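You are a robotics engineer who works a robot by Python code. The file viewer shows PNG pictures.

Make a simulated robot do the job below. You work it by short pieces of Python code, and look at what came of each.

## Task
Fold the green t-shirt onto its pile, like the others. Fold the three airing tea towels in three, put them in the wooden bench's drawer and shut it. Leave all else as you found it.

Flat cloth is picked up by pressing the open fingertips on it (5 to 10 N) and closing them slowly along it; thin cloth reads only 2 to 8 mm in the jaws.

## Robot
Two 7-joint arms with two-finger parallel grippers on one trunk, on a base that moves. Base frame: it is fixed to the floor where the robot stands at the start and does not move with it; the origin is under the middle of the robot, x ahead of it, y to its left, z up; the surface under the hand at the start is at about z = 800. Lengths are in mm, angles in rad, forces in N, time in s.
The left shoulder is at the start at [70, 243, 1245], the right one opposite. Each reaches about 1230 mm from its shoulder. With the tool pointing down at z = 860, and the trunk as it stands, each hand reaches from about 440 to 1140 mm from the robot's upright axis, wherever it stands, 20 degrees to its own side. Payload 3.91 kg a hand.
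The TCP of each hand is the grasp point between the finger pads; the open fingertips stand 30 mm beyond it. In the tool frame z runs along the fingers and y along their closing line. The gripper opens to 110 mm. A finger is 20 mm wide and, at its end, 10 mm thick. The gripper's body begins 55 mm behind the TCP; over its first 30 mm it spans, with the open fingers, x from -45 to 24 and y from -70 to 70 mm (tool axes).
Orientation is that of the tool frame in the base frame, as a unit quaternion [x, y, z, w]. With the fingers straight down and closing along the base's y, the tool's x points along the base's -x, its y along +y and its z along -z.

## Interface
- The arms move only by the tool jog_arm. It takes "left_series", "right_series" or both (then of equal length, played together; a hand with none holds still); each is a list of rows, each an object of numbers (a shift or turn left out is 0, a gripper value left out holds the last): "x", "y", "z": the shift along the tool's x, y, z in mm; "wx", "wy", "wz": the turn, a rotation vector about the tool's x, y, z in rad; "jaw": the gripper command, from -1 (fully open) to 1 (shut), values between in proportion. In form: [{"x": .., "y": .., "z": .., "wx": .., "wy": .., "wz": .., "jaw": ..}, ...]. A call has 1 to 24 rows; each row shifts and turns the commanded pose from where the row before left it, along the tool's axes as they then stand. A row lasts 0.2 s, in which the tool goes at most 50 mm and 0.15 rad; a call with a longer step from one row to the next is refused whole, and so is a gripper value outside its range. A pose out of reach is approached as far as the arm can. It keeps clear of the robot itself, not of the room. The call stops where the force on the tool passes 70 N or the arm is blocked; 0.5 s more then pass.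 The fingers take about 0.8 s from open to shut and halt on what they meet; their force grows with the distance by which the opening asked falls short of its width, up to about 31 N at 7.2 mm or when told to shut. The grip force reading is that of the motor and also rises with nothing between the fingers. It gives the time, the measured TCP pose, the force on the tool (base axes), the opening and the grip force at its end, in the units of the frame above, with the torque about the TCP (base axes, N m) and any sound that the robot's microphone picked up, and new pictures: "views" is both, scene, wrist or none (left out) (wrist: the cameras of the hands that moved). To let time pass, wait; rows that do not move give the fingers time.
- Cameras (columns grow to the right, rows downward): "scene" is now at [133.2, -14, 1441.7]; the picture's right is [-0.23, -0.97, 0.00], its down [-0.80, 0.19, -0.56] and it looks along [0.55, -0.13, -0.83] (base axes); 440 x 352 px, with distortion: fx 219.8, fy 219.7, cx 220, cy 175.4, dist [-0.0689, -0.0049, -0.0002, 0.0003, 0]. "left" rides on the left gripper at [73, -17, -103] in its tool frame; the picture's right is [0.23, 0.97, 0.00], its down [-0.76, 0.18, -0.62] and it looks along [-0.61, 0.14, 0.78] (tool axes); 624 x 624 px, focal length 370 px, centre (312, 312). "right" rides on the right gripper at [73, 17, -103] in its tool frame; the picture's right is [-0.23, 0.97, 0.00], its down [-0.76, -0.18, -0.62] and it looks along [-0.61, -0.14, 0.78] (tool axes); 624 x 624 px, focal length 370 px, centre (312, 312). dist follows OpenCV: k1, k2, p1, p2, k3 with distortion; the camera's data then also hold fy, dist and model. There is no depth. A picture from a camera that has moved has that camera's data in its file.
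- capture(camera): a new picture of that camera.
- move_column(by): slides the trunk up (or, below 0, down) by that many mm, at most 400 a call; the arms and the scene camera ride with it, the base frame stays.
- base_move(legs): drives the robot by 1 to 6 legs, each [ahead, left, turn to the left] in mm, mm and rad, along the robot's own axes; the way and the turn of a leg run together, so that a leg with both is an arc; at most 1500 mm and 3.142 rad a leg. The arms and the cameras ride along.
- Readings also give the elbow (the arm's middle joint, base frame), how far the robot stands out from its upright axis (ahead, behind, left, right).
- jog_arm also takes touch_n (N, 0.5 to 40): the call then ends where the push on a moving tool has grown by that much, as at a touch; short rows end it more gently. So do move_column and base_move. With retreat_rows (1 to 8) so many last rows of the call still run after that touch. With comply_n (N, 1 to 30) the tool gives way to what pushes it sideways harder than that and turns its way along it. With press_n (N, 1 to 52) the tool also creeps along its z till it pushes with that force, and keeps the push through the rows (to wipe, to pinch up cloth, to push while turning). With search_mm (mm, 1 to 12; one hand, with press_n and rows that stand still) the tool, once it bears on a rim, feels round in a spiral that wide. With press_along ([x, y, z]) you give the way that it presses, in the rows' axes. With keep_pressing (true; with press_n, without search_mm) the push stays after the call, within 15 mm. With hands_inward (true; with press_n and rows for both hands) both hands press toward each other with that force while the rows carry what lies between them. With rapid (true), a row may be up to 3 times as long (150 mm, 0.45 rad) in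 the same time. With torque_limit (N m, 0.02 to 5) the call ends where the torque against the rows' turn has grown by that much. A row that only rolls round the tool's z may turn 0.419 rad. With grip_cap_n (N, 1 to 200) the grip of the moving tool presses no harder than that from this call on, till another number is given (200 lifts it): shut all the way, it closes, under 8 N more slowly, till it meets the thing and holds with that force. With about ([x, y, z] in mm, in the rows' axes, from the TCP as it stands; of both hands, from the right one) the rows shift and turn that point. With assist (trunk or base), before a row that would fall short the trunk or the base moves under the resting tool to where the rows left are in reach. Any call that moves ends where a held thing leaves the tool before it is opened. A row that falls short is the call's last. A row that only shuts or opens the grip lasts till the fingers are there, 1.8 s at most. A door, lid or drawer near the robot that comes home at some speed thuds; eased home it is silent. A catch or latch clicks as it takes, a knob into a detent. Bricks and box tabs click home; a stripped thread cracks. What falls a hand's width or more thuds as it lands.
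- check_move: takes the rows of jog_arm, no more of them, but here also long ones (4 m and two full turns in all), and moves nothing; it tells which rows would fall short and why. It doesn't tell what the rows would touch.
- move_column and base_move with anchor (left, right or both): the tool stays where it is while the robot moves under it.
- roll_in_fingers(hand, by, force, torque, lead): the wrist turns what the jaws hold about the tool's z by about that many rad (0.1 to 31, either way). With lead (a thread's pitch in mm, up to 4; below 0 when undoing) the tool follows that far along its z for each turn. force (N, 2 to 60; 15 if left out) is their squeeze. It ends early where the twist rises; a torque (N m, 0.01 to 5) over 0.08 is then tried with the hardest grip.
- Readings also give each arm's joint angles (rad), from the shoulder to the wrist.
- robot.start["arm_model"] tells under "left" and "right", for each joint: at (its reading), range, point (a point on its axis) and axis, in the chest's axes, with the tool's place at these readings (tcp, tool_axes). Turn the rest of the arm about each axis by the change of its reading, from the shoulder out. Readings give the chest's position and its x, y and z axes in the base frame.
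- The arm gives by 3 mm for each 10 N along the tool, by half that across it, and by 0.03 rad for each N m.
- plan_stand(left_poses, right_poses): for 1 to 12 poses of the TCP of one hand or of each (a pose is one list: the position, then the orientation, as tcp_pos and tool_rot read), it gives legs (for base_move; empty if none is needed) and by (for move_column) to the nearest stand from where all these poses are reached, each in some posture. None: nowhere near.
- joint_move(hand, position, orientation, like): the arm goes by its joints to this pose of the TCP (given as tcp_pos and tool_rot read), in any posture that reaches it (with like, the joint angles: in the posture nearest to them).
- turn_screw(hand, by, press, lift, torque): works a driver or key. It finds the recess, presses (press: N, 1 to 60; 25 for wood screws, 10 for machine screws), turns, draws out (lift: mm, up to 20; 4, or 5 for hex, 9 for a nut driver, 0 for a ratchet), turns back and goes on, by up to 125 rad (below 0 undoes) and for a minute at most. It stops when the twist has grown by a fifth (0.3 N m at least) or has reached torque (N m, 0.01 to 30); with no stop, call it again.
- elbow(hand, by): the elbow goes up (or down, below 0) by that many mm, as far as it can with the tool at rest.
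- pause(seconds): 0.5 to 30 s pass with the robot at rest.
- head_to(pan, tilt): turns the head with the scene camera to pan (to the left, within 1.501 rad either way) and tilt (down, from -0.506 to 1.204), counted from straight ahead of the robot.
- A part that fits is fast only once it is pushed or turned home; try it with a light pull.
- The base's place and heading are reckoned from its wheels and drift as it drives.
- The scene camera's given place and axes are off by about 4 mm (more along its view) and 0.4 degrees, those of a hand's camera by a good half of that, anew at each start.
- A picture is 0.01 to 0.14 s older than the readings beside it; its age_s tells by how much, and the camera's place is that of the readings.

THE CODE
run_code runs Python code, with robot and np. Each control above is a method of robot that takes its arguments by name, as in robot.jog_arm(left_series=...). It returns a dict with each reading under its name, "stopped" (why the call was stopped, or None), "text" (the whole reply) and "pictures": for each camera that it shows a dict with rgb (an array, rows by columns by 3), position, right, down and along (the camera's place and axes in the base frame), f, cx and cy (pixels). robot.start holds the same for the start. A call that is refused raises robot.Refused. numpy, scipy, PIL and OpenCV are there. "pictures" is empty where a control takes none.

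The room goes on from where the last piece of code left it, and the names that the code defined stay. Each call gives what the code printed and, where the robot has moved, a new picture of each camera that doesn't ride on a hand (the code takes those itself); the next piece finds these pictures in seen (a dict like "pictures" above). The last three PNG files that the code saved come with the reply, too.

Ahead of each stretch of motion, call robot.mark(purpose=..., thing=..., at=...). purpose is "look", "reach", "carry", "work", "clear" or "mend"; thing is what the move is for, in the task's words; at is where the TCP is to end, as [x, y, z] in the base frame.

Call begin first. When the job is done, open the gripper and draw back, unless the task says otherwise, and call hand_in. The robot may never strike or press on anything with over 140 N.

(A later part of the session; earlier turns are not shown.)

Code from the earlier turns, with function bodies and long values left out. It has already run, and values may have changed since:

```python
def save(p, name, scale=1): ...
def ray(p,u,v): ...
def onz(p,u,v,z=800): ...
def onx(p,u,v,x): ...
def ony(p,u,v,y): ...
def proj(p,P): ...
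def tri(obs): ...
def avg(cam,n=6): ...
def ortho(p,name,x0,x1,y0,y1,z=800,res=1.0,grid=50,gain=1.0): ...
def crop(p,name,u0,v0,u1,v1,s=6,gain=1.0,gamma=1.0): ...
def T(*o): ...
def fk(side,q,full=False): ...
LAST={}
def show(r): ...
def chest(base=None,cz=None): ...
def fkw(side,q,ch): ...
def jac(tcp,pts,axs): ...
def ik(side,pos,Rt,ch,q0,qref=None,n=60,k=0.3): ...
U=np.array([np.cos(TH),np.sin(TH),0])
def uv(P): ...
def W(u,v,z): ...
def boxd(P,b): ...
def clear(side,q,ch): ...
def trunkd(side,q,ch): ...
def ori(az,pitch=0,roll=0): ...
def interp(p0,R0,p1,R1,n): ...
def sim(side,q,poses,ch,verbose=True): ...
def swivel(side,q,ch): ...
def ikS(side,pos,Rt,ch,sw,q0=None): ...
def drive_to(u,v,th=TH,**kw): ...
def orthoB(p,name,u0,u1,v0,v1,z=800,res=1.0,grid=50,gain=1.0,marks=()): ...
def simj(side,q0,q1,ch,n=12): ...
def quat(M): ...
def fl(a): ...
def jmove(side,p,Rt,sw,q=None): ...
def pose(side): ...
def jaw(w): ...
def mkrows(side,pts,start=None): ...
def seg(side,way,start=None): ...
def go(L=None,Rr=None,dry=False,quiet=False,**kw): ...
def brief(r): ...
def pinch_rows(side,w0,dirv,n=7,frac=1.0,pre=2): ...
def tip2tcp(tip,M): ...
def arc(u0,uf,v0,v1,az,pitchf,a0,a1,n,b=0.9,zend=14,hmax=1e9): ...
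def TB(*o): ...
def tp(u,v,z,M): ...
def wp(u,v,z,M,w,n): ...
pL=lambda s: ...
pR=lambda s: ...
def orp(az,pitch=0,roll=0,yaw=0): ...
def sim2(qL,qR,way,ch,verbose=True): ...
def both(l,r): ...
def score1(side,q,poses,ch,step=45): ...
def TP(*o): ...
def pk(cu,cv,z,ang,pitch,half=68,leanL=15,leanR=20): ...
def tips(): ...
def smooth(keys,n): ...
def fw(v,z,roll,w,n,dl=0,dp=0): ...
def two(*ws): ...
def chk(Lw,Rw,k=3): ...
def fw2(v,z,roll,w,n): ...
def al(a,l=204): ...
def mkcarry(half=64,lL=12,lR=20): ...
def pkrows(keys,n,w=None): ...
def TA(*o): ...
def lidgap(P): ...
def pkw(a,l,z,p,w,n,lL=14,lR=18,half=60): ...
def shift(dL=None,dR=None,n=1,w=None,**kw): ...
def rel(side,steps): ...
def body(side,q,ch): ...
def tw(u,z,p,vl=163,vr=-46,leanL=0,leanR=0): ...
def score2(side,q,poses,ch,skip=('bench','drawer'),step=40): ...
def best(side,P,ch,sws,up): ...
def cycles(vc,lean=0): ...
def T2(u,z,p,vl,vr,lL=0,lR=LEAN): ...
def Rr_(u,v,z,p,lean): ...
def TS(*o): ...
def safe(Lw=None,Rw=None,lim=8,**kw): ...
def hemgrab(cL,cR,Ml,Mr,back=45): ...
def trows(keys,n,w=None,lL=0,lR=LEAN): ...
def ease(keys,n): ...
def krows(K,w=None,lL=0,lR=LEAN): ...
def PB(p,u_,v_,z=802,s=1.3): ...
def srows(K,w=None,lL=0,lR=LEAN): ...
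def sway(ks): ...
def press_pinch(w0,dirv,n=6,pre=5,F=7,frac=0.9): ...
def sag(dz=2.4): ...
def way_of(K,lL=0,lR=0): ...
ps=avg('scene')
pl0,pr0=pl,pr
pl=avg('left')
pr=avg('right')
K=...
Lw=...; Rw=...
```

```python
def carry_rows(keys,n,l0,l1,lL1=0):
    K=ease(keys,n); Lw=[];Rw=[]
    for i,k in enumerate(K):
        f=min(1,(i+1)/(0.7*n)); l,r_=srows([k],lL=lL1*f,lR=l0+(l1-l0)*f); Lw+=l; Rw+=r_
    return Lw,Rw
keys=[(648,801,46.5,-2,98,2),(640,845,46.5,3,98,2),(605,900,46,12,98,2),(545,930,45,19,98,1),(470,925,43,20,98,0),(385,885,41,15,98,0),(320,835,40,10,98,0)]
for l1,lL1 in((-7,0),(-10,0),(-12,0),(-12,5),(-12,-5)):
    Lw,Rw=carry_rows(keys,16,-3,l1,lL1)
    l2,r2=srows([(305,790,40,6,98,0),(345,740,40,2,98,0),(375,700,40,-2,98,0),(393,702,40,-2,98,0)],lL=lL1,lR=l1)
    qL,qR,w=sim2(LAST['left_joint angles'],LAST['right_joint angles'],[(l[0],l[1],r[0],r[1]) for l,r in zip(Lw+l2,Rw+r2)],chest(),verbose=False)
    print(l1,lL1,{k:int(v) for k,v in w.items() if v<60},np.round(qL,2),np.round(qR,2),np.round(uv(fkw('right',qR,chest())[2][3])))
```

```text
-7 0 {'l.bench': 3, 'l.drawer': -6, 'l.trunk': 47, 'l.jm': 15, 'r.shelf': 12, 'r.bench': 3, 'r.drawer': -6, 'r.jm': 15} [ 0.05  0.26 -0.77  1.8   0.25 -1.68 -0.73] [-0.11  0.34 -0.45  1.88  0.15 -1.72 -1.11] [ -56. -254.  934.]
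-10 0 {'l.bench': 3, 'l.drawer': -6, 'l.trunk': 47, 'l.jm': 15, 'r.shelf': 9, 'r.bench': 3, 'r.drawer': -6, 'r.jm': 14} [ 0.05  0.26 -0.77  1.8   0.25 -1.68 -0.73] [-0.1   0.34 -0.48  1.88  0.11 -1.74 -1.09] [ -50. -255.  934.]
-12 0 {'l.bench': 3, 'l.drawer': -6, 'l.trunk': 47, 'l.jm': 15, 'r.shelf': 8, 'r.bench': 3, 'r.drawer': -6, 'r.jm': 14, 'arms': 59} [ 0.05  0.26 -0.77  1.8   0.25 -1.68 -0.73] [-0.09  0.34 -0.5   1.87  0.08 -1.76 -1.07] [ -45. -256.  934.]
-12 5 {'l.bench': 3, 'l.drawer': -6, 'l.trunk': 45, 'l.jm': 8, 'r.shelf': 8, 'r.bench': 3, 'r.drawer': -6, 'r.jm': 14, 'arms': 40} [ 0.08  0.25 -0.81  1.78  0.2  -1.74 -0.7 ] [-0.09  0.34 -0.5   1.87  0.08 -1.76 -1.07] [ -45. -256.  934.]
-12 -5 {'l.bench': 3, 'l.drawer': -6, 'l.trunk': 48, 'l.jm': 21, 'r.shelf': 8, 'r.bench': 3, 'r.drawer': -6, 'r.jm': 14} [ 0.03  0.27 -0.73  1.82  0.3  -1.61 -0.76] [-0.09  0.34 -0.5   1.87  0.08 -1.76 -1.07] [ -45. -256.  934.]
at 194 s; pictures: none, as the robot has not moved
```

```python
keys=[(648,801,46.5,-2,98,2),(640,845,46.5,2,98,2),(605,895,46.5,10,98,2),(545,920,46,16,98,1),(470,912,45,14,98,0),(395,860,44,8,98,0),(325,815,43,3,98,0)]
def evalp(qR0,l1,verbose=False):
    Lw,Rw=carry_rows(keys,16,-3,l1,0)
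    l2,r2=srows([(310,790,43,2,98,0),(345,740,43,0,98,0),(375,700,43,-2,98,0),(393,702,43,-2,98,0)],lL=0,lR=l1)
    qL,qR,w=sim2(LAST['left_joint angles'],qR0,[(l[0],l[1],r[0],r[1]) for l,r in zip(Lw+l2,Rw+r2)],chest(),verbose=verbose)
    print(l1,{k:int(v) for k,v in w.items() if v<60},np.round(qL,2),np.round(qR,2),np.round(uv(fkw('right',qR,chest())[2][3])))
evalp(LAST['right_joint angles'],-6,True)
```

```text
L [651. 144. 836.] [ 0.43  0.14 -0.62  1.49  0.38 -1.78 -0.92] R [647. -50. 836.] [ 0.33  0.21 -0.39  1.56  0.27 -1.84 -1.23] 
     EL [246. 434. 973.] ER [ 176. -199.  958.] {'l.bench': 3, 'l.drawer': 33, 'r.bench': 3, 'r.drawer': 33, 'r.jm': 17}
L [650. 144. 844.] [ 0.43  0.14 -0.62  1.51  0.37 -1.79 -0.91] R [646. -50. 844.] [ 0.33  0.21 -0.39  1.58  0.27 -1.84 -1.23] 
     EL [245. 436. 973.] ER [ 175. -201.  958.] {'l.bench': 9, 'l.drawer': 39, 'r.bench': 9, 'r.drawer': 39, 'r.jm': 16}
L [647. 144. 858.] [ 0.42  0.15 -0.62  1.55  0.36 -1.8  -0.9 ] R [643. -50. 858.] [ 0.32  0.22 -0.39  1.62  0.26 -1.86 -1.22] 
     EL [243. 439. 973.] ER [ 172. -204.  958.] {'l.bench': 20, 'r.bench': 20, 'r.jm': 15}
L [640. 144. 878.] [ 0.41  0.16 -0.63  1.61  0.35 -1.82 -0.88] R [636. -49. 878.] [ 0.31  0.23 -0.39  1.68  0.25 -1.87 -1.21] 
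     EL [239. 445. 971.] ER [ 165. -209.  956.] {'l.bench': 37, 'l.jm': 19, 'r.bench': 37, 'r.jm': 14}
L [622. 144. 906.] [ 0.39  0.18 -0.64  1.72  0.31 -1.83 -0.85] R [618. -49. 906.] [ 0.28  0.25 -0.39  1.79  0.23 -1.87 -1.19] 
     EL [227. 457. 967.] ER [ 147. -218.  952.] {'l.jm': 18, 'r.jm': 14}
L [592. 144. 931.] [ 0.35  0.21 -0.66  1.84  0.26 -1.83 -0.82] R [588. -49. 931.] [ 0.22  0.27 -0.39  1.92  0.2  -1.86 -1.16] 
     EL [207. 472. 960.] ER [ 117. -230.  946.] {'l.jm': 17, 'r.jm': 14}
L [546. 144. 948.] [ 0.29  0.24 -0.7   1.98  0.19 -1.84 -0.77] R [544. -49. 948.] [ 0.14  0.3  -0.39  2.06  0.16 -1.84 -1.13] 
     EL [177. 489. 951.] ER [  75. -245.  940.] {'l.jm': 17, 'r.jm': 16}
L [497. 143. 946.] [ 0.23  0.25 -0.72  2.06  0.17 -1.86 -0.74] R [497. -50. 946.] [ 0.07  0.33 -0.39  2.14  0.15 -1.86 -1.11] 
     EL [146. 498. 942.] ER [  36. -255.  937.] {'l.jm': 14, 'r.jm': 15}
L [452. 143. 938.] [ 0.17  0.26 -0.74  2.12  0.15 -1.89 -0.72] R [452. -50. 938.] [-0.01  0.34 -0.4   2.2   0.14 -1.88 -1.1 ] 
     EL [115. 504. 935.] ER [  -1. -262.  936.] {'l.jm': 11, 'r.jm': 13}
L [417. 142. 912.] [ 0.11  0.27 -0.76  2.12  0.15 -1.89 -0.7 ] R [417. -51. 912.] [-0.07  0.36 -0.41  2.21  0.13 -1.87 -1.08] 
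     EL [ 85. 509. 930.] ER [ -34. -267.  937.] {'l.jm': 11, 'r.jm': 13}
L [387. 142. 887.] [ 0.07  0.28 -0.77  2.12  0.16 -1.87 -0.68] R [387. -51. 887.] [-0.13  0.37 -0.41  2.21  0.13 -1.86 -1.08] 
     EL [ 60. 514. 928.] ER [ -63. -271.  940.] {'l.jm': 12, 'r.shelf': 36, 'r.jm': 13}
L [363. 142. 871.] [ 0.03  0.29 -0.78  2.12  0.15 -1.86 -0.67] R [363. -51. 870.] [-0.17  0.37 -0.42  2.22  0.13 -1.85 -1.07] 
     EL [ 39. 518. 927.] ER [ -85. -274.  943.] {'l.jm': 13, 'r.shelf': 32, 'r.jm': 14}
L [345. 141. 859.] [ 0.    0.29 -0.79  2.12  0.15 -1.86 -0.66] R [345. -52. 859.] [-0.2   0.38 -0.42  2.22  0.13 -1.84 -1.06] 
     EL [ 25. 521. 926.] ER [-101. -277.  946.] {'l.jm': 14, 'r.shelf': 30, 'r.jm': 15}
L [334. 141. 851.] [-0.02  0.3  -0.8   2.12  0.15 -1.85 -0.66] R [334. -52. 851.] [-0.22  0.38 -0.42  2.22  0.13 -1.84 -1.06] 
     EL [ 16. 523. 926.] ER [-112. -278.  948.] {'l.jm': 15, 'r.shelf': 28, 'r.jm': 16}
L [327. 141. 847.] [-0.03  0.3  -0.8   2.12  0.15 -1.85 -0.66] R [327. -52. 847.] [-0.23  0.39 -0.42  2.22  0.13 -1.83 -1.06] 
     EL [ 11. 524. 926.] ER [-117. -279.  949.] {'l.jm': 15, 'r.shelf': 27, 'r.jm': 17}
L [323. 141. 845.] [-0.03  0.3  -0.8   2.12  0.15 -1.84 -0.66] R [323. -52. 845.] [-0.24  0.39 -0.42  2.22  0.13 -1.83 -1.06] 
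     EL [  8. 525. 926.] ER [-121. -280.  950.] {'l.jm': 16, 'r.shelf': 27, 'r.jm': 17}
L [309. 141. 820.] [-0.06  0.31 -0.81  2.09  0.14 -1.8  -0.65] R [309. -52. 820.] [-0.27  0.39 -0.43  2.19  0.12 -1.79 -1.05] 
     EL [ -6. 529. 927.] ER [-136. -281.  954.] {'l.drawer': 19, 'l.jm': 18, 'r.shelf': 25, 'r.drawer': 19, 'r.jm': 19}
L [345. 141. 770.] [-0.02  0.29 -0.79  1.95  0.19 -1.73 -0.69] R [345. -52. 770.] [-0.21  0.36 -0.44  2.04  0.14 -1.74 -1.08] 
     EL [ 14. 519. 925.] ER [-105. -268.  943.] {'l.drawer': -6, 'r.shelf': 30, 'r.drawer': -6}
L [376. 141. 730.] [ 0.02  0.26 -0.77  1.82  0.23 -1.67 -0.73] R [376. -52. 730.] [-0.15  0.34 -0.44  1.91  0.16 -1.7  -1.11] 
     EL [ 35. 507. 924.] ER [ -74. -255.  935.] {'l.bench': 39, 'l.drawer': -6, 'r.bench': 39, 'r.drawer': -6}
L [394. 141. 732.] [ 0.04  0.26 -0.76  1.8   0.24 -1.68 -0.74] R [394. -52. 732.] [-0.12  0.33 -0.44  1.88  0.16 -1.71 -1.11] 
     EL [ 49. 502. 924.] ER [ -58. -251.  933.] {'l.bench': 21, 'l.drawer': -6, 'r.bench': 21, 'r.drawer': -6}
-6 {'l.bench': 3, 'l.drawer': -6, 'l.trunk': 54, 'l.jm': 11, 'r.shelf': 25, 'r.bench': 3, 'r.drawer': -6, 'r.jm': 13} [ 0.04  0.26 -0.76  1.8   0.24 -1.68 -0.74] [-0.12  0.33 -0.44  1.88  0.16 -1.71 -1.11] [ -58. -251.  933.]
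at 194 s; pictures: none, as the robot has not moved
```

```python
robot.mark(purpose='carry',thing='blue tea towel',at=[float(x) for x in W(375,141,730)])
keys=[(648,801,46.5,-2,98,2),(640,845,46.5,2,98,2),(605,895,46.5,10,98,2),(545,922,46,16,98,1),(470,916,45,15,98,0),(395,868,44,9,98,0),(325,822,43,4,98,0)]
Lw,Rw=carry_rows(keys,16,-3,-6,0)
r=safe(Lw,Rw)
pl=avg('left'); pr=avg('right'); ps=avg('scene')
save(pl,'l.png',1.3); save(pr,'r.png',1.3); crop(ps,'s.png',160,190,340,345,s=6)
```

```text
plan {'l.bench': 3, 'l.jm': 12, 'r.bench': 3, 'r.jm': 13} swivel 15 21
t 197.7 stopped None
  left [322.2 140.9 851.5] F [-0.   0.1  0.2] open 4.2 gf 31.0 E [ 12. 530. 926.] q [-0.03  0.3  -0.81  2.13  0.13 -1.84 -0.65]
  right [321.8 -52.9 851.7] F [ 0.  -0.1 -0.1] open 3.2 gf 13.2 E [-119. -283.  953.] q [-0.24  0.4  -0.43  2.23  0.12 -1.81 -1.05]
   {"left joints allow a turn about the tool's z of": [3.84, -1.222], "right joints allow a turn about the tool's z of": [1.222, -3.316], 'stops so far': 1}
  tips [array([324.3, 141. , 821.6]), array([323.9, -56. , 821.9])]
at 199 s; pictures: scene, l.png, r.png, s.png
```

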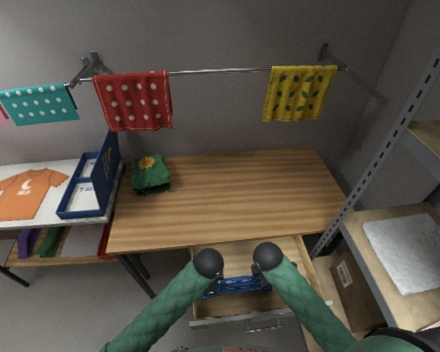

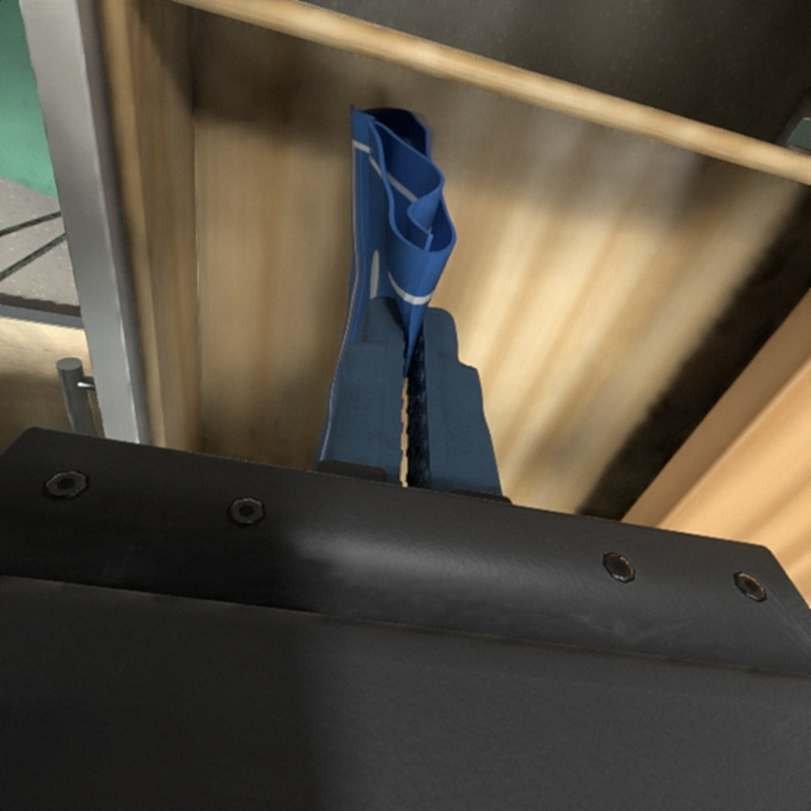

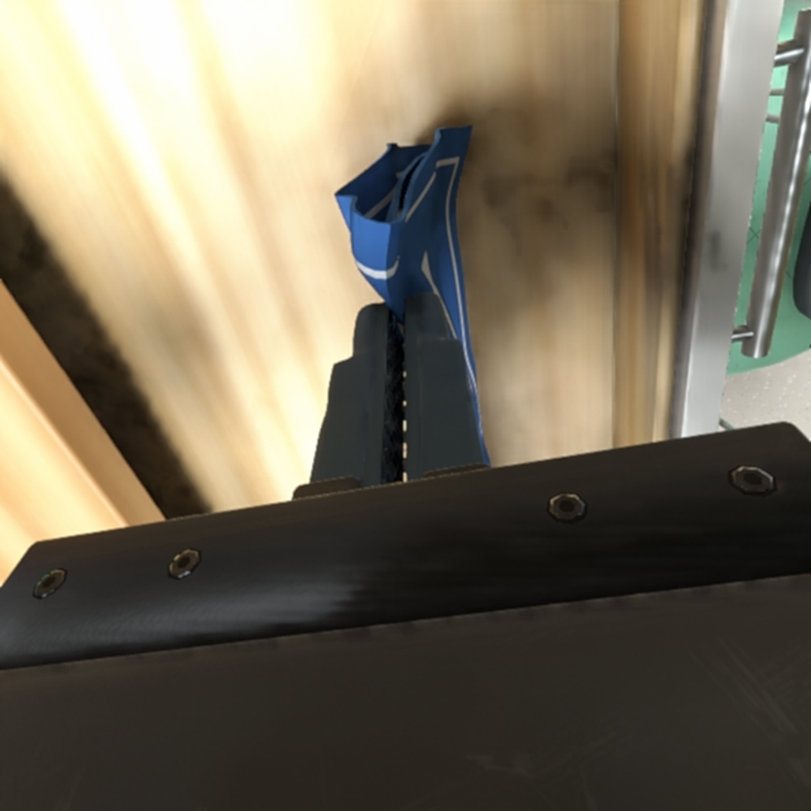

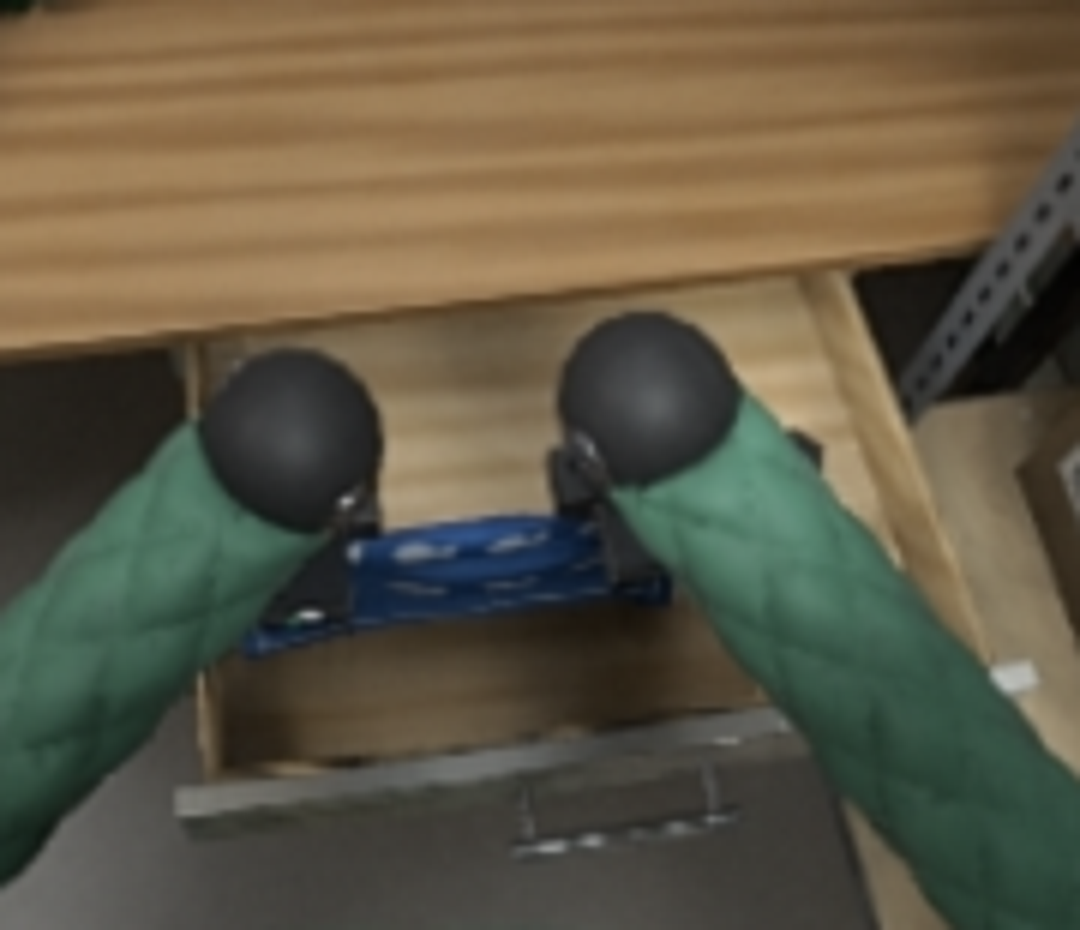

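```python
def ray_(p,px,py,s=1.3):
    a=uv(onz(p,px/s,py/s,700)); c=uv(np.array(p['position'])); return c,(a-c)/np.linalg.norm(a-c)
def onu(p,px,py,u):
    c,d=ray_(p,px,py); return np.round(c+d*(u-c[0])/d[0],1)
def onv(p,px,py,v):
    c,d=ray_(p,px,py); return np.round(c+d*(v-c[1])/d[1],1)
print(uv(np.array(pl['position'])),uv(np.array(pr['position'])))
for z in(760,768):
    print('L front top inner',PB(pl,103,150,z),PB(pl,140,440,z),'outer',PB(pl,45,150,z),' side top',PB(pl,400,62,z),PB(pl,700,152,z))
    print('R front top inner',PB(pr,703,150,z),PB(pr,675,430,z))
for u in(222,228,234):
    print(u,onu(pl,195,130,u),onu(pl,203,440,u),onu(pr,617,100,u),onu(pr,614,440,u))
print('hem corner L',[onu(pl,352,105,u) for u in(305,315)],'R',[onu(pr,472,126,u) for u in(300,315)])
print('L', TS((pl,352,105,1.3),(ps,160*6+247,190*6+657,6)))
crop(pl,'l.png',60,0,400,300,s=3,gain=1.8); crop(pr,'r.png',220,40,560,340,s=3,gain=1.2)
```

```text
[298.09 212.79 953.1 ] [ 296.63 -114.38  960.5 ]
L front top inner [216.7 155.7] [215.   15.3] outer [197.8 151.5]  side top [312.2 203.4] [428.8 201.9]
R front top inner [216.4 -76.3] [217.7  47.7]
L front top inner [220.  158.1] [218.5  23.5] outer [201.9 154.1]  side top [311.6 203.8] [423.4 202.3]
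R front top inner [219.6 -77.8] [220.9  41.2]
222 [222.  146.8 663.1] [222.  -70.6 668.4] [222.  -90.9 669.2] [222.  126.7 665.6]
228 [228.  152.  685.9] [228.  -48.3 690.8] [228.  -92.8 692.6] [228.  107.3 689.3]
234 [234.  157.2 708.8] [234.  -25.9 713.3] [234.  -94.7 716. ] [234.  88. 713.]
hem corner L [array([ 305. ,  -27.8, -922.1]), array([  315. ,  -376.1, -3637.6])] R [array([ 300. , -134.1, 1265.2]), array([ 315. , -222. , 2620.9])]
L (array([297. , 184.7, 711.8]), np.float64(6.8))
at 199 s; pictures: l.png, r.png
```

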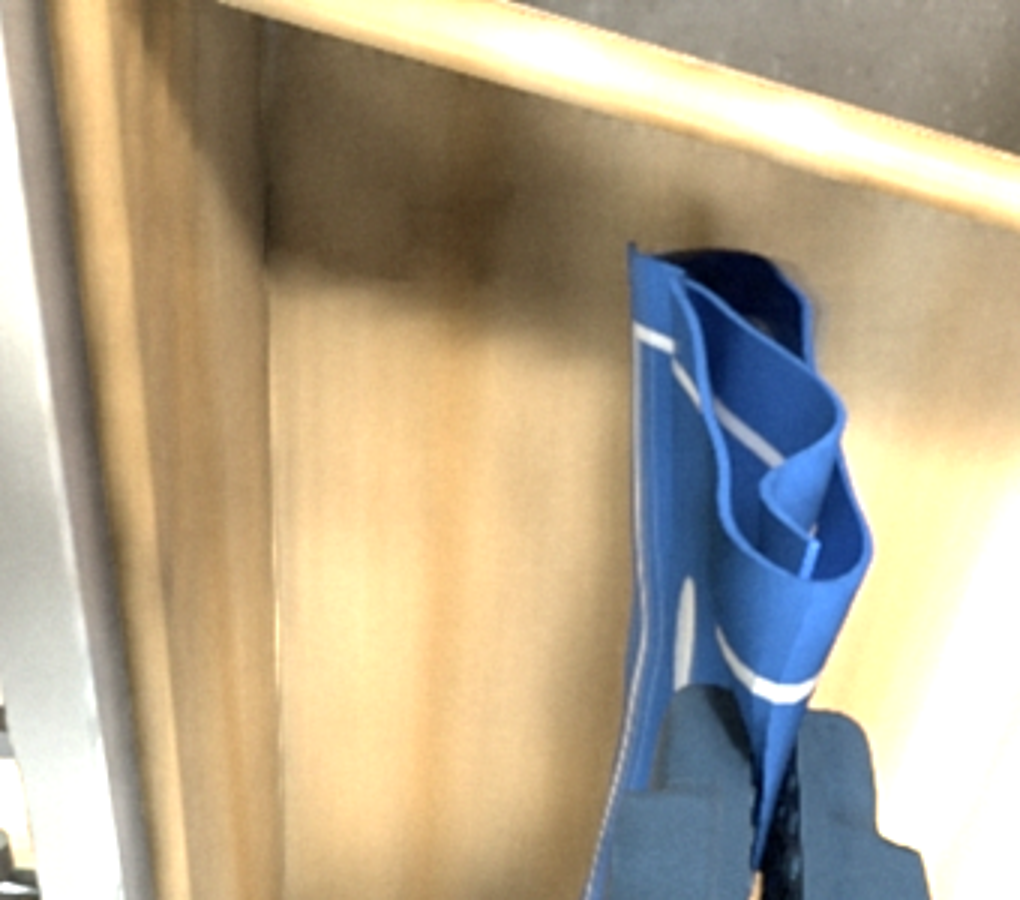

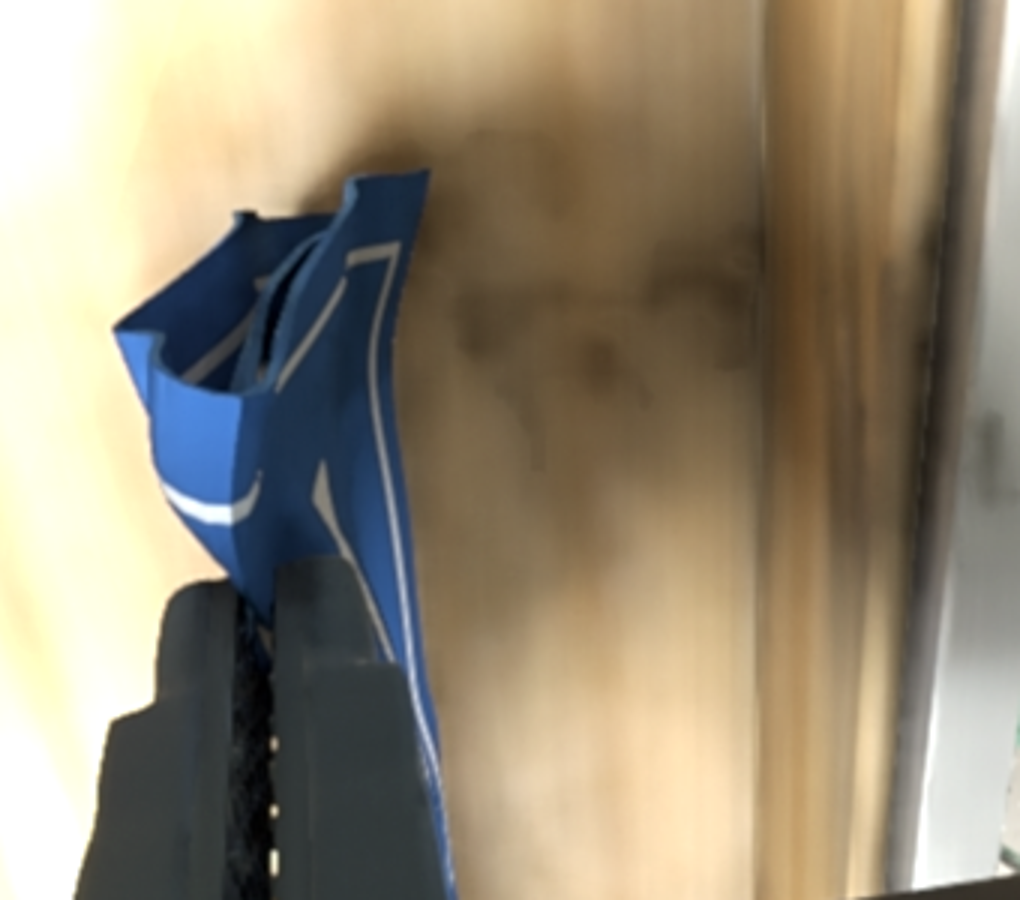

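```python
pl0,pr0=pl,pr
K=smooth([(324,822,43,4,98,0),(306,806,40,4,98,0),(308,788,38,3,98,0),(340,758,37,1,98,0),(372,722,37,-2,98,0)],8)
Lw,Rw=srows(K,lR=-6)
r=safe(Lw,Rw)
pl=avg('left'); pr=avg('right'); ps=avg('scene')
save(pl,'l.png',1.3); save(pr,'r.png',1.3)
```

```text
plan {'l.drawer': -6, 'l.jm': 17, 'r.shelf': 16, 'r.drawer': -6, 'r.jm': 20} swivel 17 23
t 201.0 stopped None
  left [373.1 135.6 751.8] F [-0.   0.1  0.4] open 4.2 gf 30.9 E [ 38. 507. 922.] q [ 0.02  0.26 -0.77  1.86  0.22 -1.7  -0.72]
  right [373.2 -58.2 751.4] F [0.5 0.1 0.1] open 3.2 gf 13.0 E [ -73. -259.  937.] q [-0.15  0.35 -0.43  1.95  0.17 -1.73 -1.1 ]
   {"left joints allow a turn about the tool's z of": [3.491, -1.396], "right joints allow a turn about the tool's z of": [1.396, -3.142], 'stops so far': 1}
  tips [array([372.2, 135.6, 721.8]), array([372.1, -61.3, 721.6])]
at 201 s; pictures: scene, l.png, r.png
```

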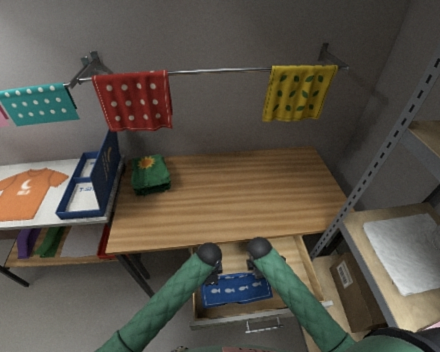

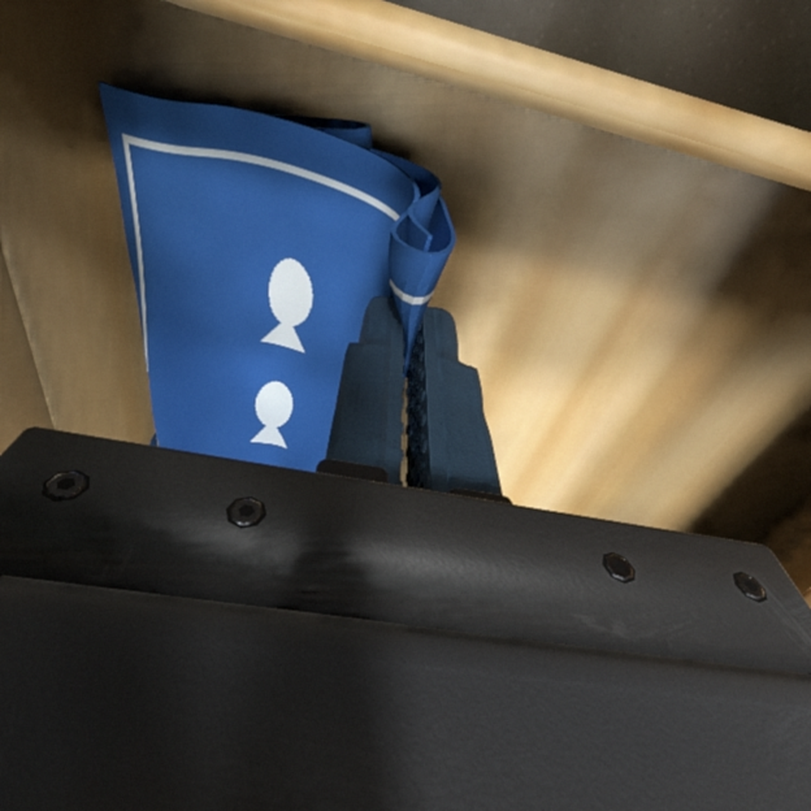

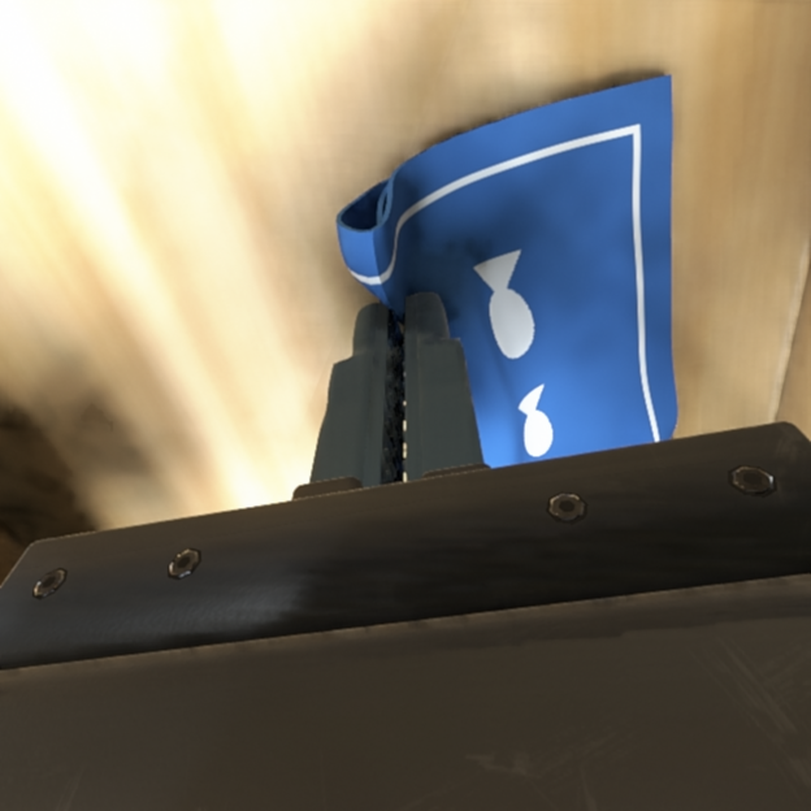

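```python
def line_uz(obs):
    A=[];b=[]
    for p,px,py in obs:
        c,d=ray_(p,px,py); A.append([d[2],-d[0]]); b.append(d[2]*c[0]-d[0]*c[2])
    A=np.array(A);b=np.array(b); x=np.linalg.lstsq(A,b,rcond=None)[0]; return np.round(x,1),np.round(A@x-b,2)
print(line_uz([(pl0,195,130),(pl0,203,440),(pl,3,255),(pl,52,425)]))
print(line_uz([(pr0,617,100),(pr0,614,440),(pr,806,260),(pr,776,420)]))
for z in(690,700): print(z,PB(pl,98,83,z),PB(pr,671,75,z),PB(pl,155,440,z),PB(pr,677,425,z))
crop(pl,'l.png',0,40,400,360,s=3,gain=1.8); crop(ps,'s.png',160,190,340,345,s=6)
```

```text
(array([229. , 691.6]), array([ 0.42, -0.58,  0.16, -0.18]))
(array([227.5, 689.3]), array([-0.32,  0.39,  0.42, -0.48]))
690 [270.2 174.3] [ 279.1 -107.2] [273.9  31. ] [269.5  25.1]
700 [275.6 176.3] [ 283.8 -107.9] [279.   41.7] [274.7  16.7]
at 201 s; pictures: l.png, s.png
```

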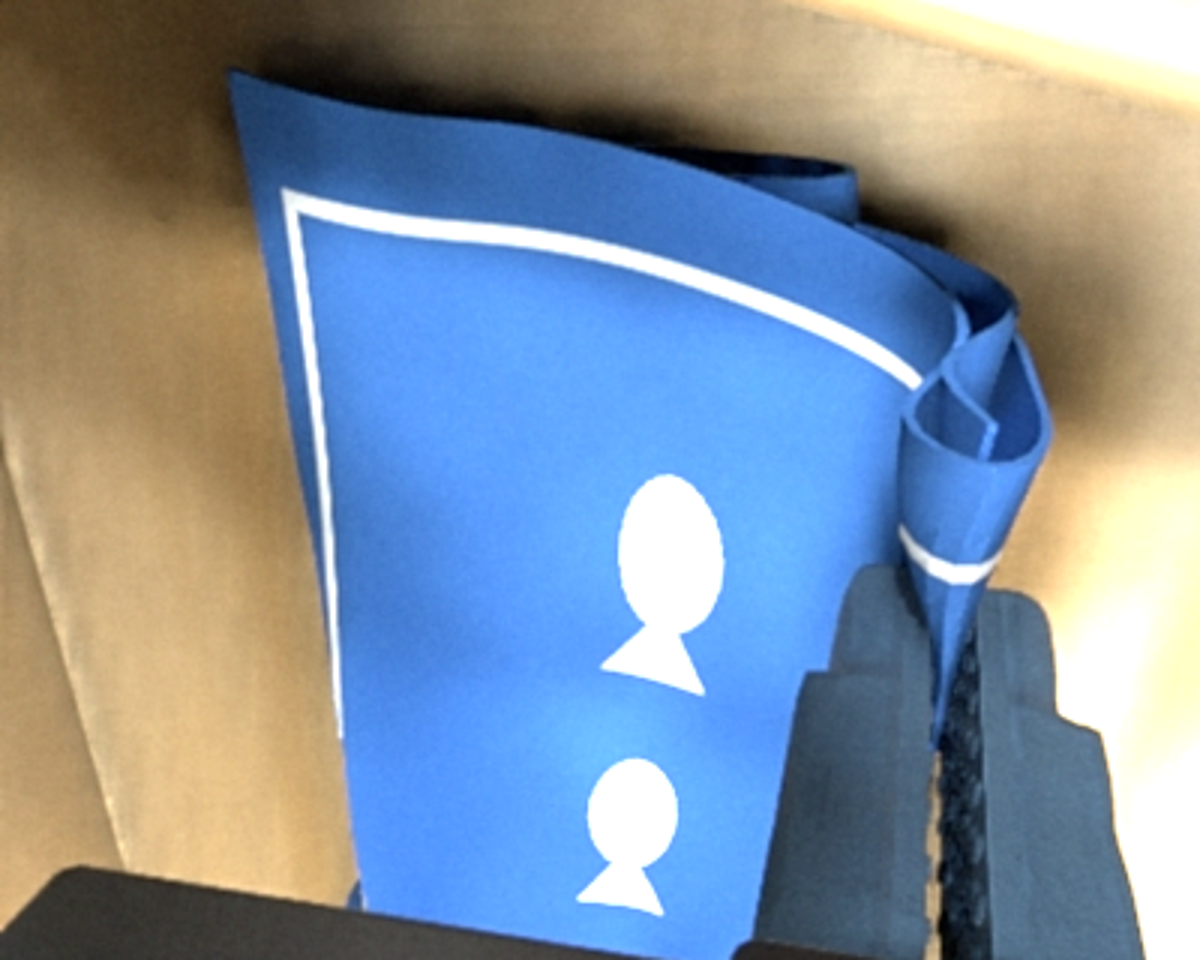

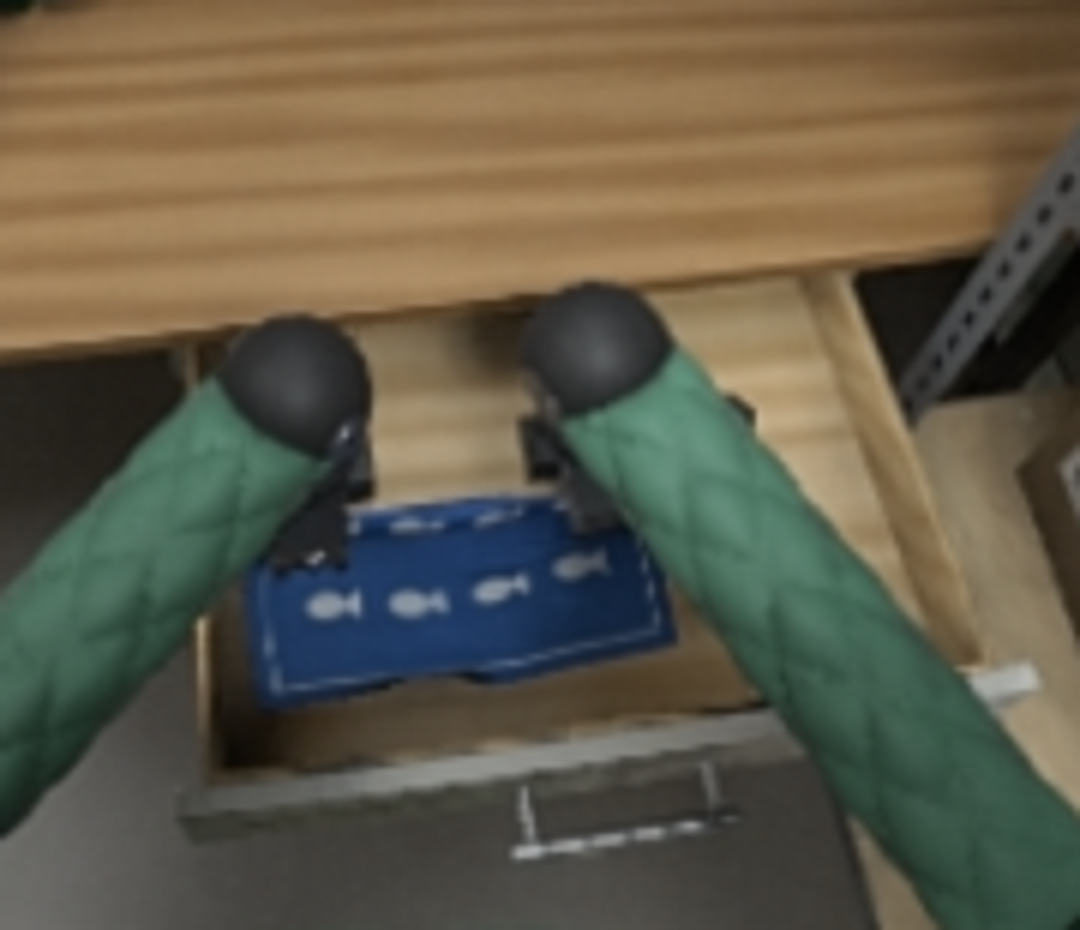

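```python
print(PB(pl,285*1.3,97*1.3,695))
robot.mark(purpose='mend',thing='blue tea towel',at=[float(x) for x in W(398,135,735)])
K=smooth([(372,722,37,-2,98,0),(345,765,38,1,98,0),(312,808,39,4,98,0)],5)
Lw,Rw=srows(K,lR=-6); Lw+=Lw[-1:]; Rw+=Rw[-1:]
K=smooth([(312,808,39,4,98,0),(345,795,38,4,98,0),(378,760,37,4,98,0),(398,715,37,3,98,0)],8)
l,r_=srows(K,lR=-6)
r=safe(Lw+l,Rw+r_)
pl=avg('left'); pr=avg('right'); ps=avg('scene')
crop(pl,'l.png',0,20,400,360,s=3,gain=1.8); save(pr,'r.png',1.3); crop(ps,'s.png',160,190,340,345,s=6)
```

```text
[349.7 182.6]
plan {'l.drawer': -6, 'l.jm': 18, 'r.shelf': 19, 'r.bench': 24, 'r.drawer': -6, 'r.jm': 21} swivel 18 23
t 204.2 stopped None
  left [396.7 134.2 744.8] F [-0.2  0.1  0.4] open 4.2 gf 31.2 E [ 50. 510. 924.] q [ 0.04  0.27 -0.79  1.83  0.17 -1.63 -0.71]
  right [396.1 -57.9 744.4] F [ 0.2 -0.1  0.3] open 3.2 gf 13.2 E [ -65. -259.  937.] q [-0.14  0.35 -0.44  1.92  0.13 -1.64 -1.1 ]
   {"left joints allow a turn about the tool's z of": [3.491, -1.396], "right joints allow a turn about the tool's z of": [1.222, -3.316], 'stops so far': 1}
  tips [array([398.4, 134.3, 714.9]), array([397.5, -61.1, 714.6])]
at 204 s; pictures: scene, l.png, r.png, s.png
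```

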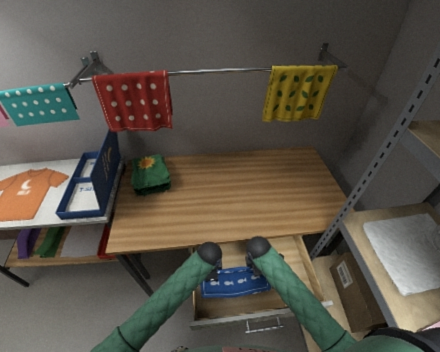

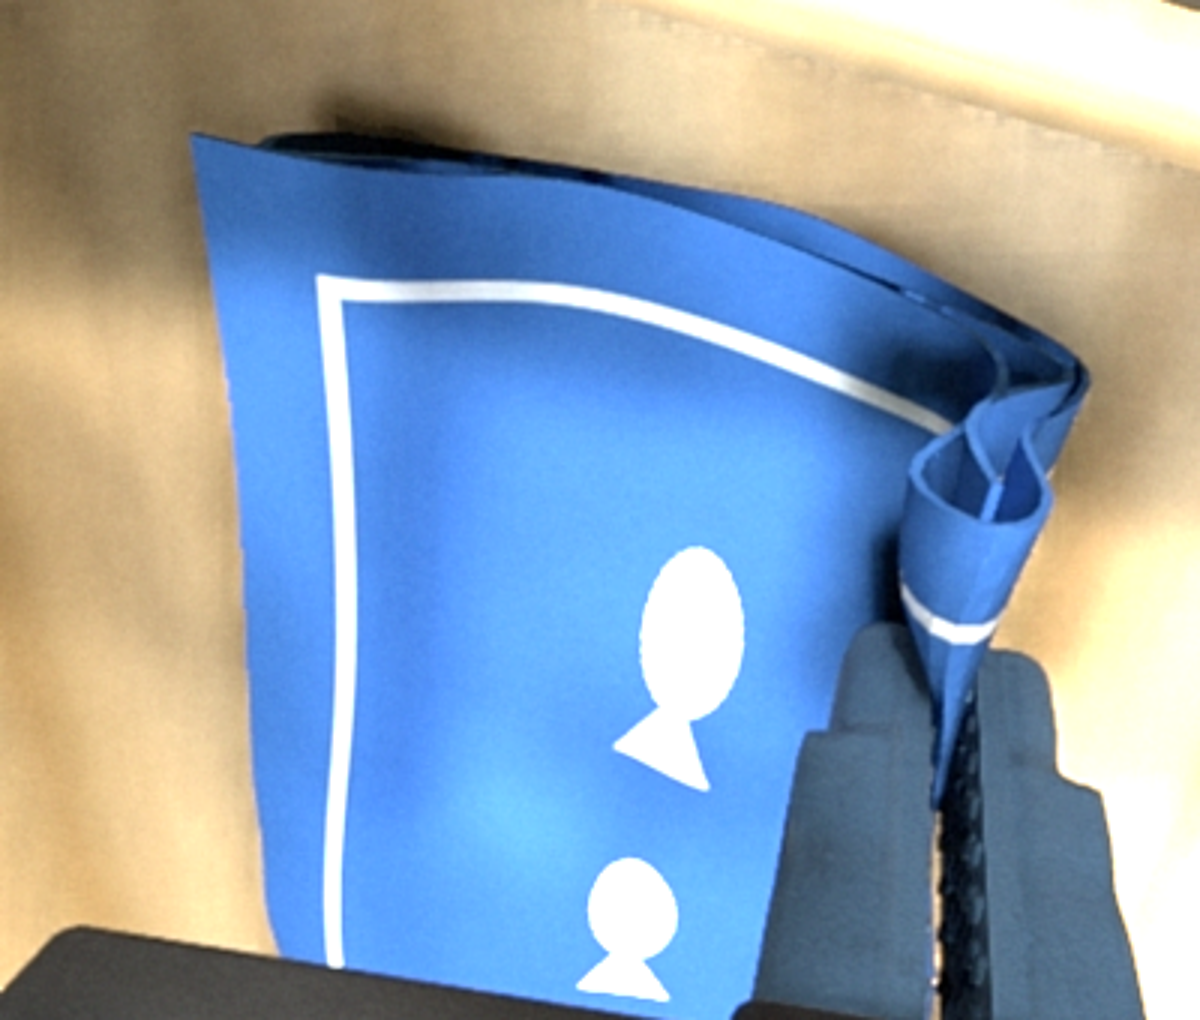

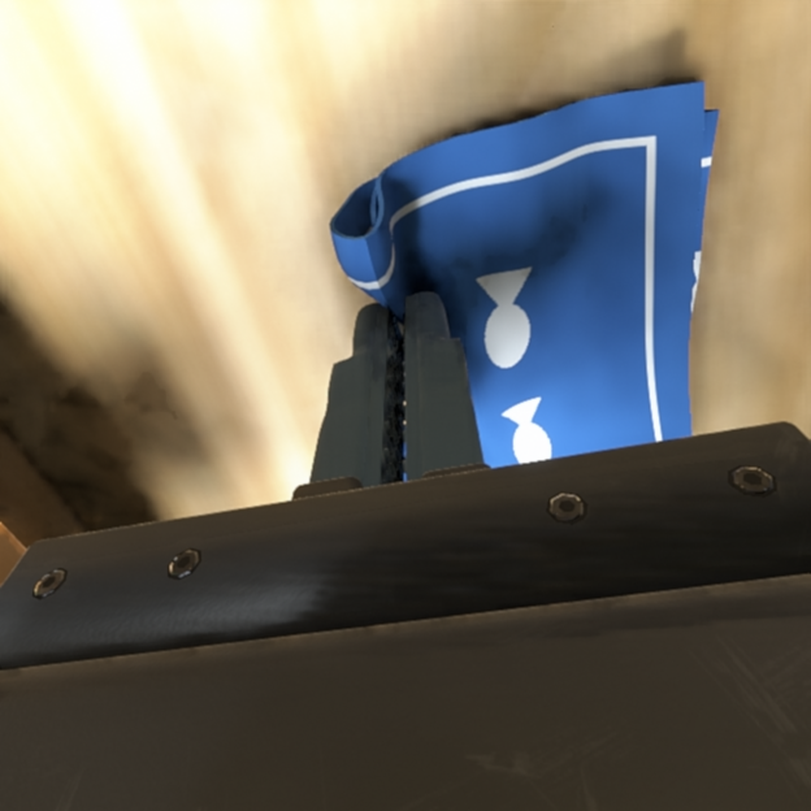

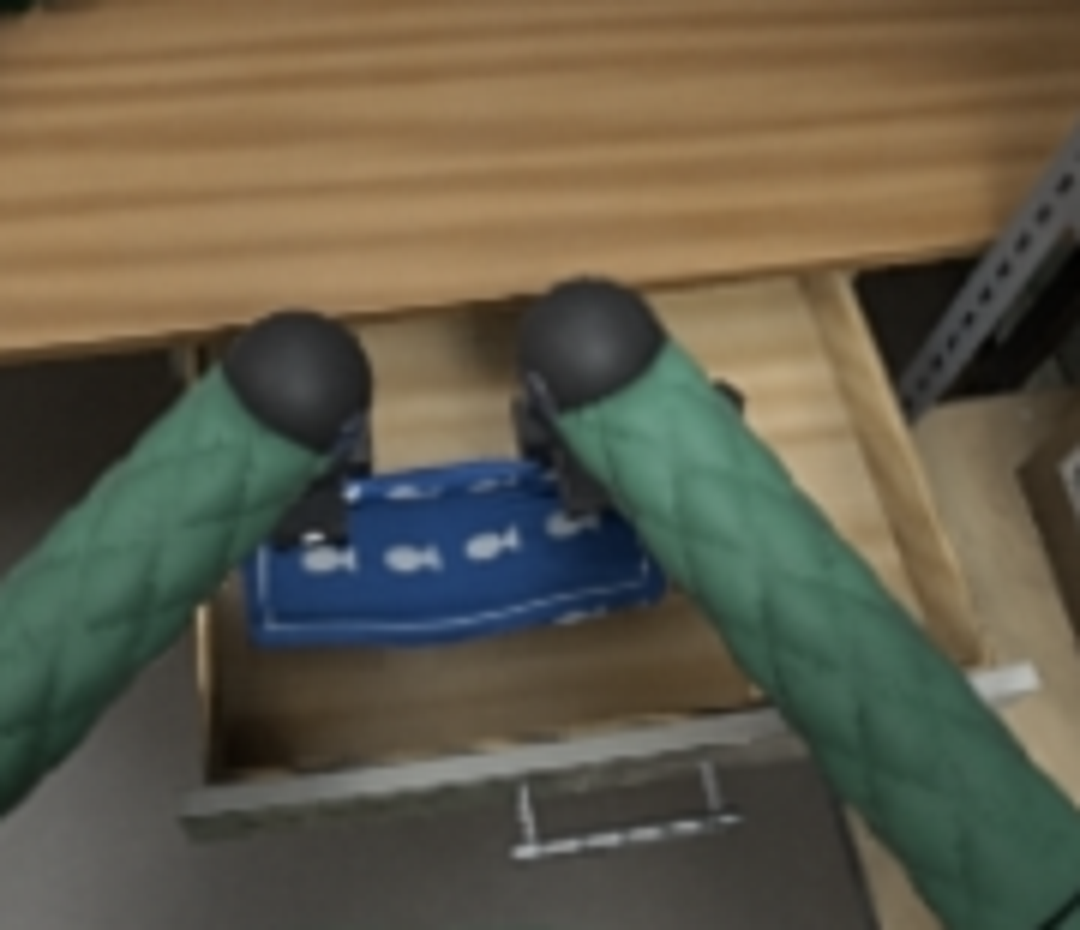

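```python
import time
ps=avg('scene',8); crop(ps,'s.png',250,55,350,135,s=11)
ch=chest()
def Ll_(u,v,z,p,lean):
    x=T2(u,z,p,v,0,lean,0); return (x[0],x[1])
def rpath(A,B,lG,vcD=-130,vcL=50):
    P=[Rr_(420,-61,705,5,-6),Rr_(425,-61,830,12,-8),Rr_(*A),Rr_(*B),Rr_(790,-385,1120,132,lG),Rr_(858,-385,1172,132,lG),Rr_(730,-340,1235,131,lG),Rr_(575,vcD-113,1318,130,lG),Rr_(825,vcL-113,1262,112,lG)]
    P+=[Rr_(u,vcL-113,z,p,lG) for u,z,p in[(790,1198,98),(680,1085,62),(600,1003,36),(520,930,18),(560,905,11),(612,858,2),(651,813,-8)]]
    return P
t0=time.time()
for lG in(-13,-22,-30):
    sc,qs=score2('right',LAST['right_joint angles'],rpath((600,-130,930,50,-25),(740,-280,1040,92,-42),lG),ch)
    print(lG,sc,[int(swivel('right',q,ch)) for q in qs]); print(np.round(qs[5],2),np.round(qs[7],2),np.round(qs[-1],2))
print(time.time()-t0)
```

```text
-13 [('shelf', (-58, 7)), ('jm', (22, 15)), ('towels', (69, 8))] [23, 23, 27, 28, 54, 51, 50, 47, 32, 33, 36, 34, 33, 32, 32, 31]
[ 0.48  0.64 -0.5   1.33 -1.89 -0.85  1.09] [-0.01  0.71 -0.24  2.26 -1.42 -0.81  0.31] [ 0.45  0.29 -0.59  1.48  0.33 -1.94 -1.13]
-22 [('shelf', (-56, 7)), ('jm', (9, 15)), ('towels', (69, 8))] [23, 23, 27, 28, 47, 44, 43, 39, 25, 25, 23, 21, 19, 19, 19, 18]
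[ 0.47  0.56 -0.43  1.35 -1.78 -0.89  0.93] [ 0.03  0.6  -0.24  2.26 -1.38 -0.9   0.19] [ 0.39  0.14 -0.44  1.46 -0.05 -2.01 -1.32]
-30 [('shelf', (-55, 4)), ('jm', (10, 15)), ('trunk', (60, 15))] [23, 23, 27, 28, 42, 39, 37, 33, 21, 19, 15, 11, 9, 9, 9, 9]
[ 0.47  0.49 -0.38  1.36 -1.69 -0.93  0.81] [ 0.06  0.51 -0.25  2.26 -1.37 -0.99  0.1 ] [ 0.35  0.03 -0.36  1.43 -0.36 -2.   -1.45]
0.5346295833587646
at 204 s; pictures: s.png
```

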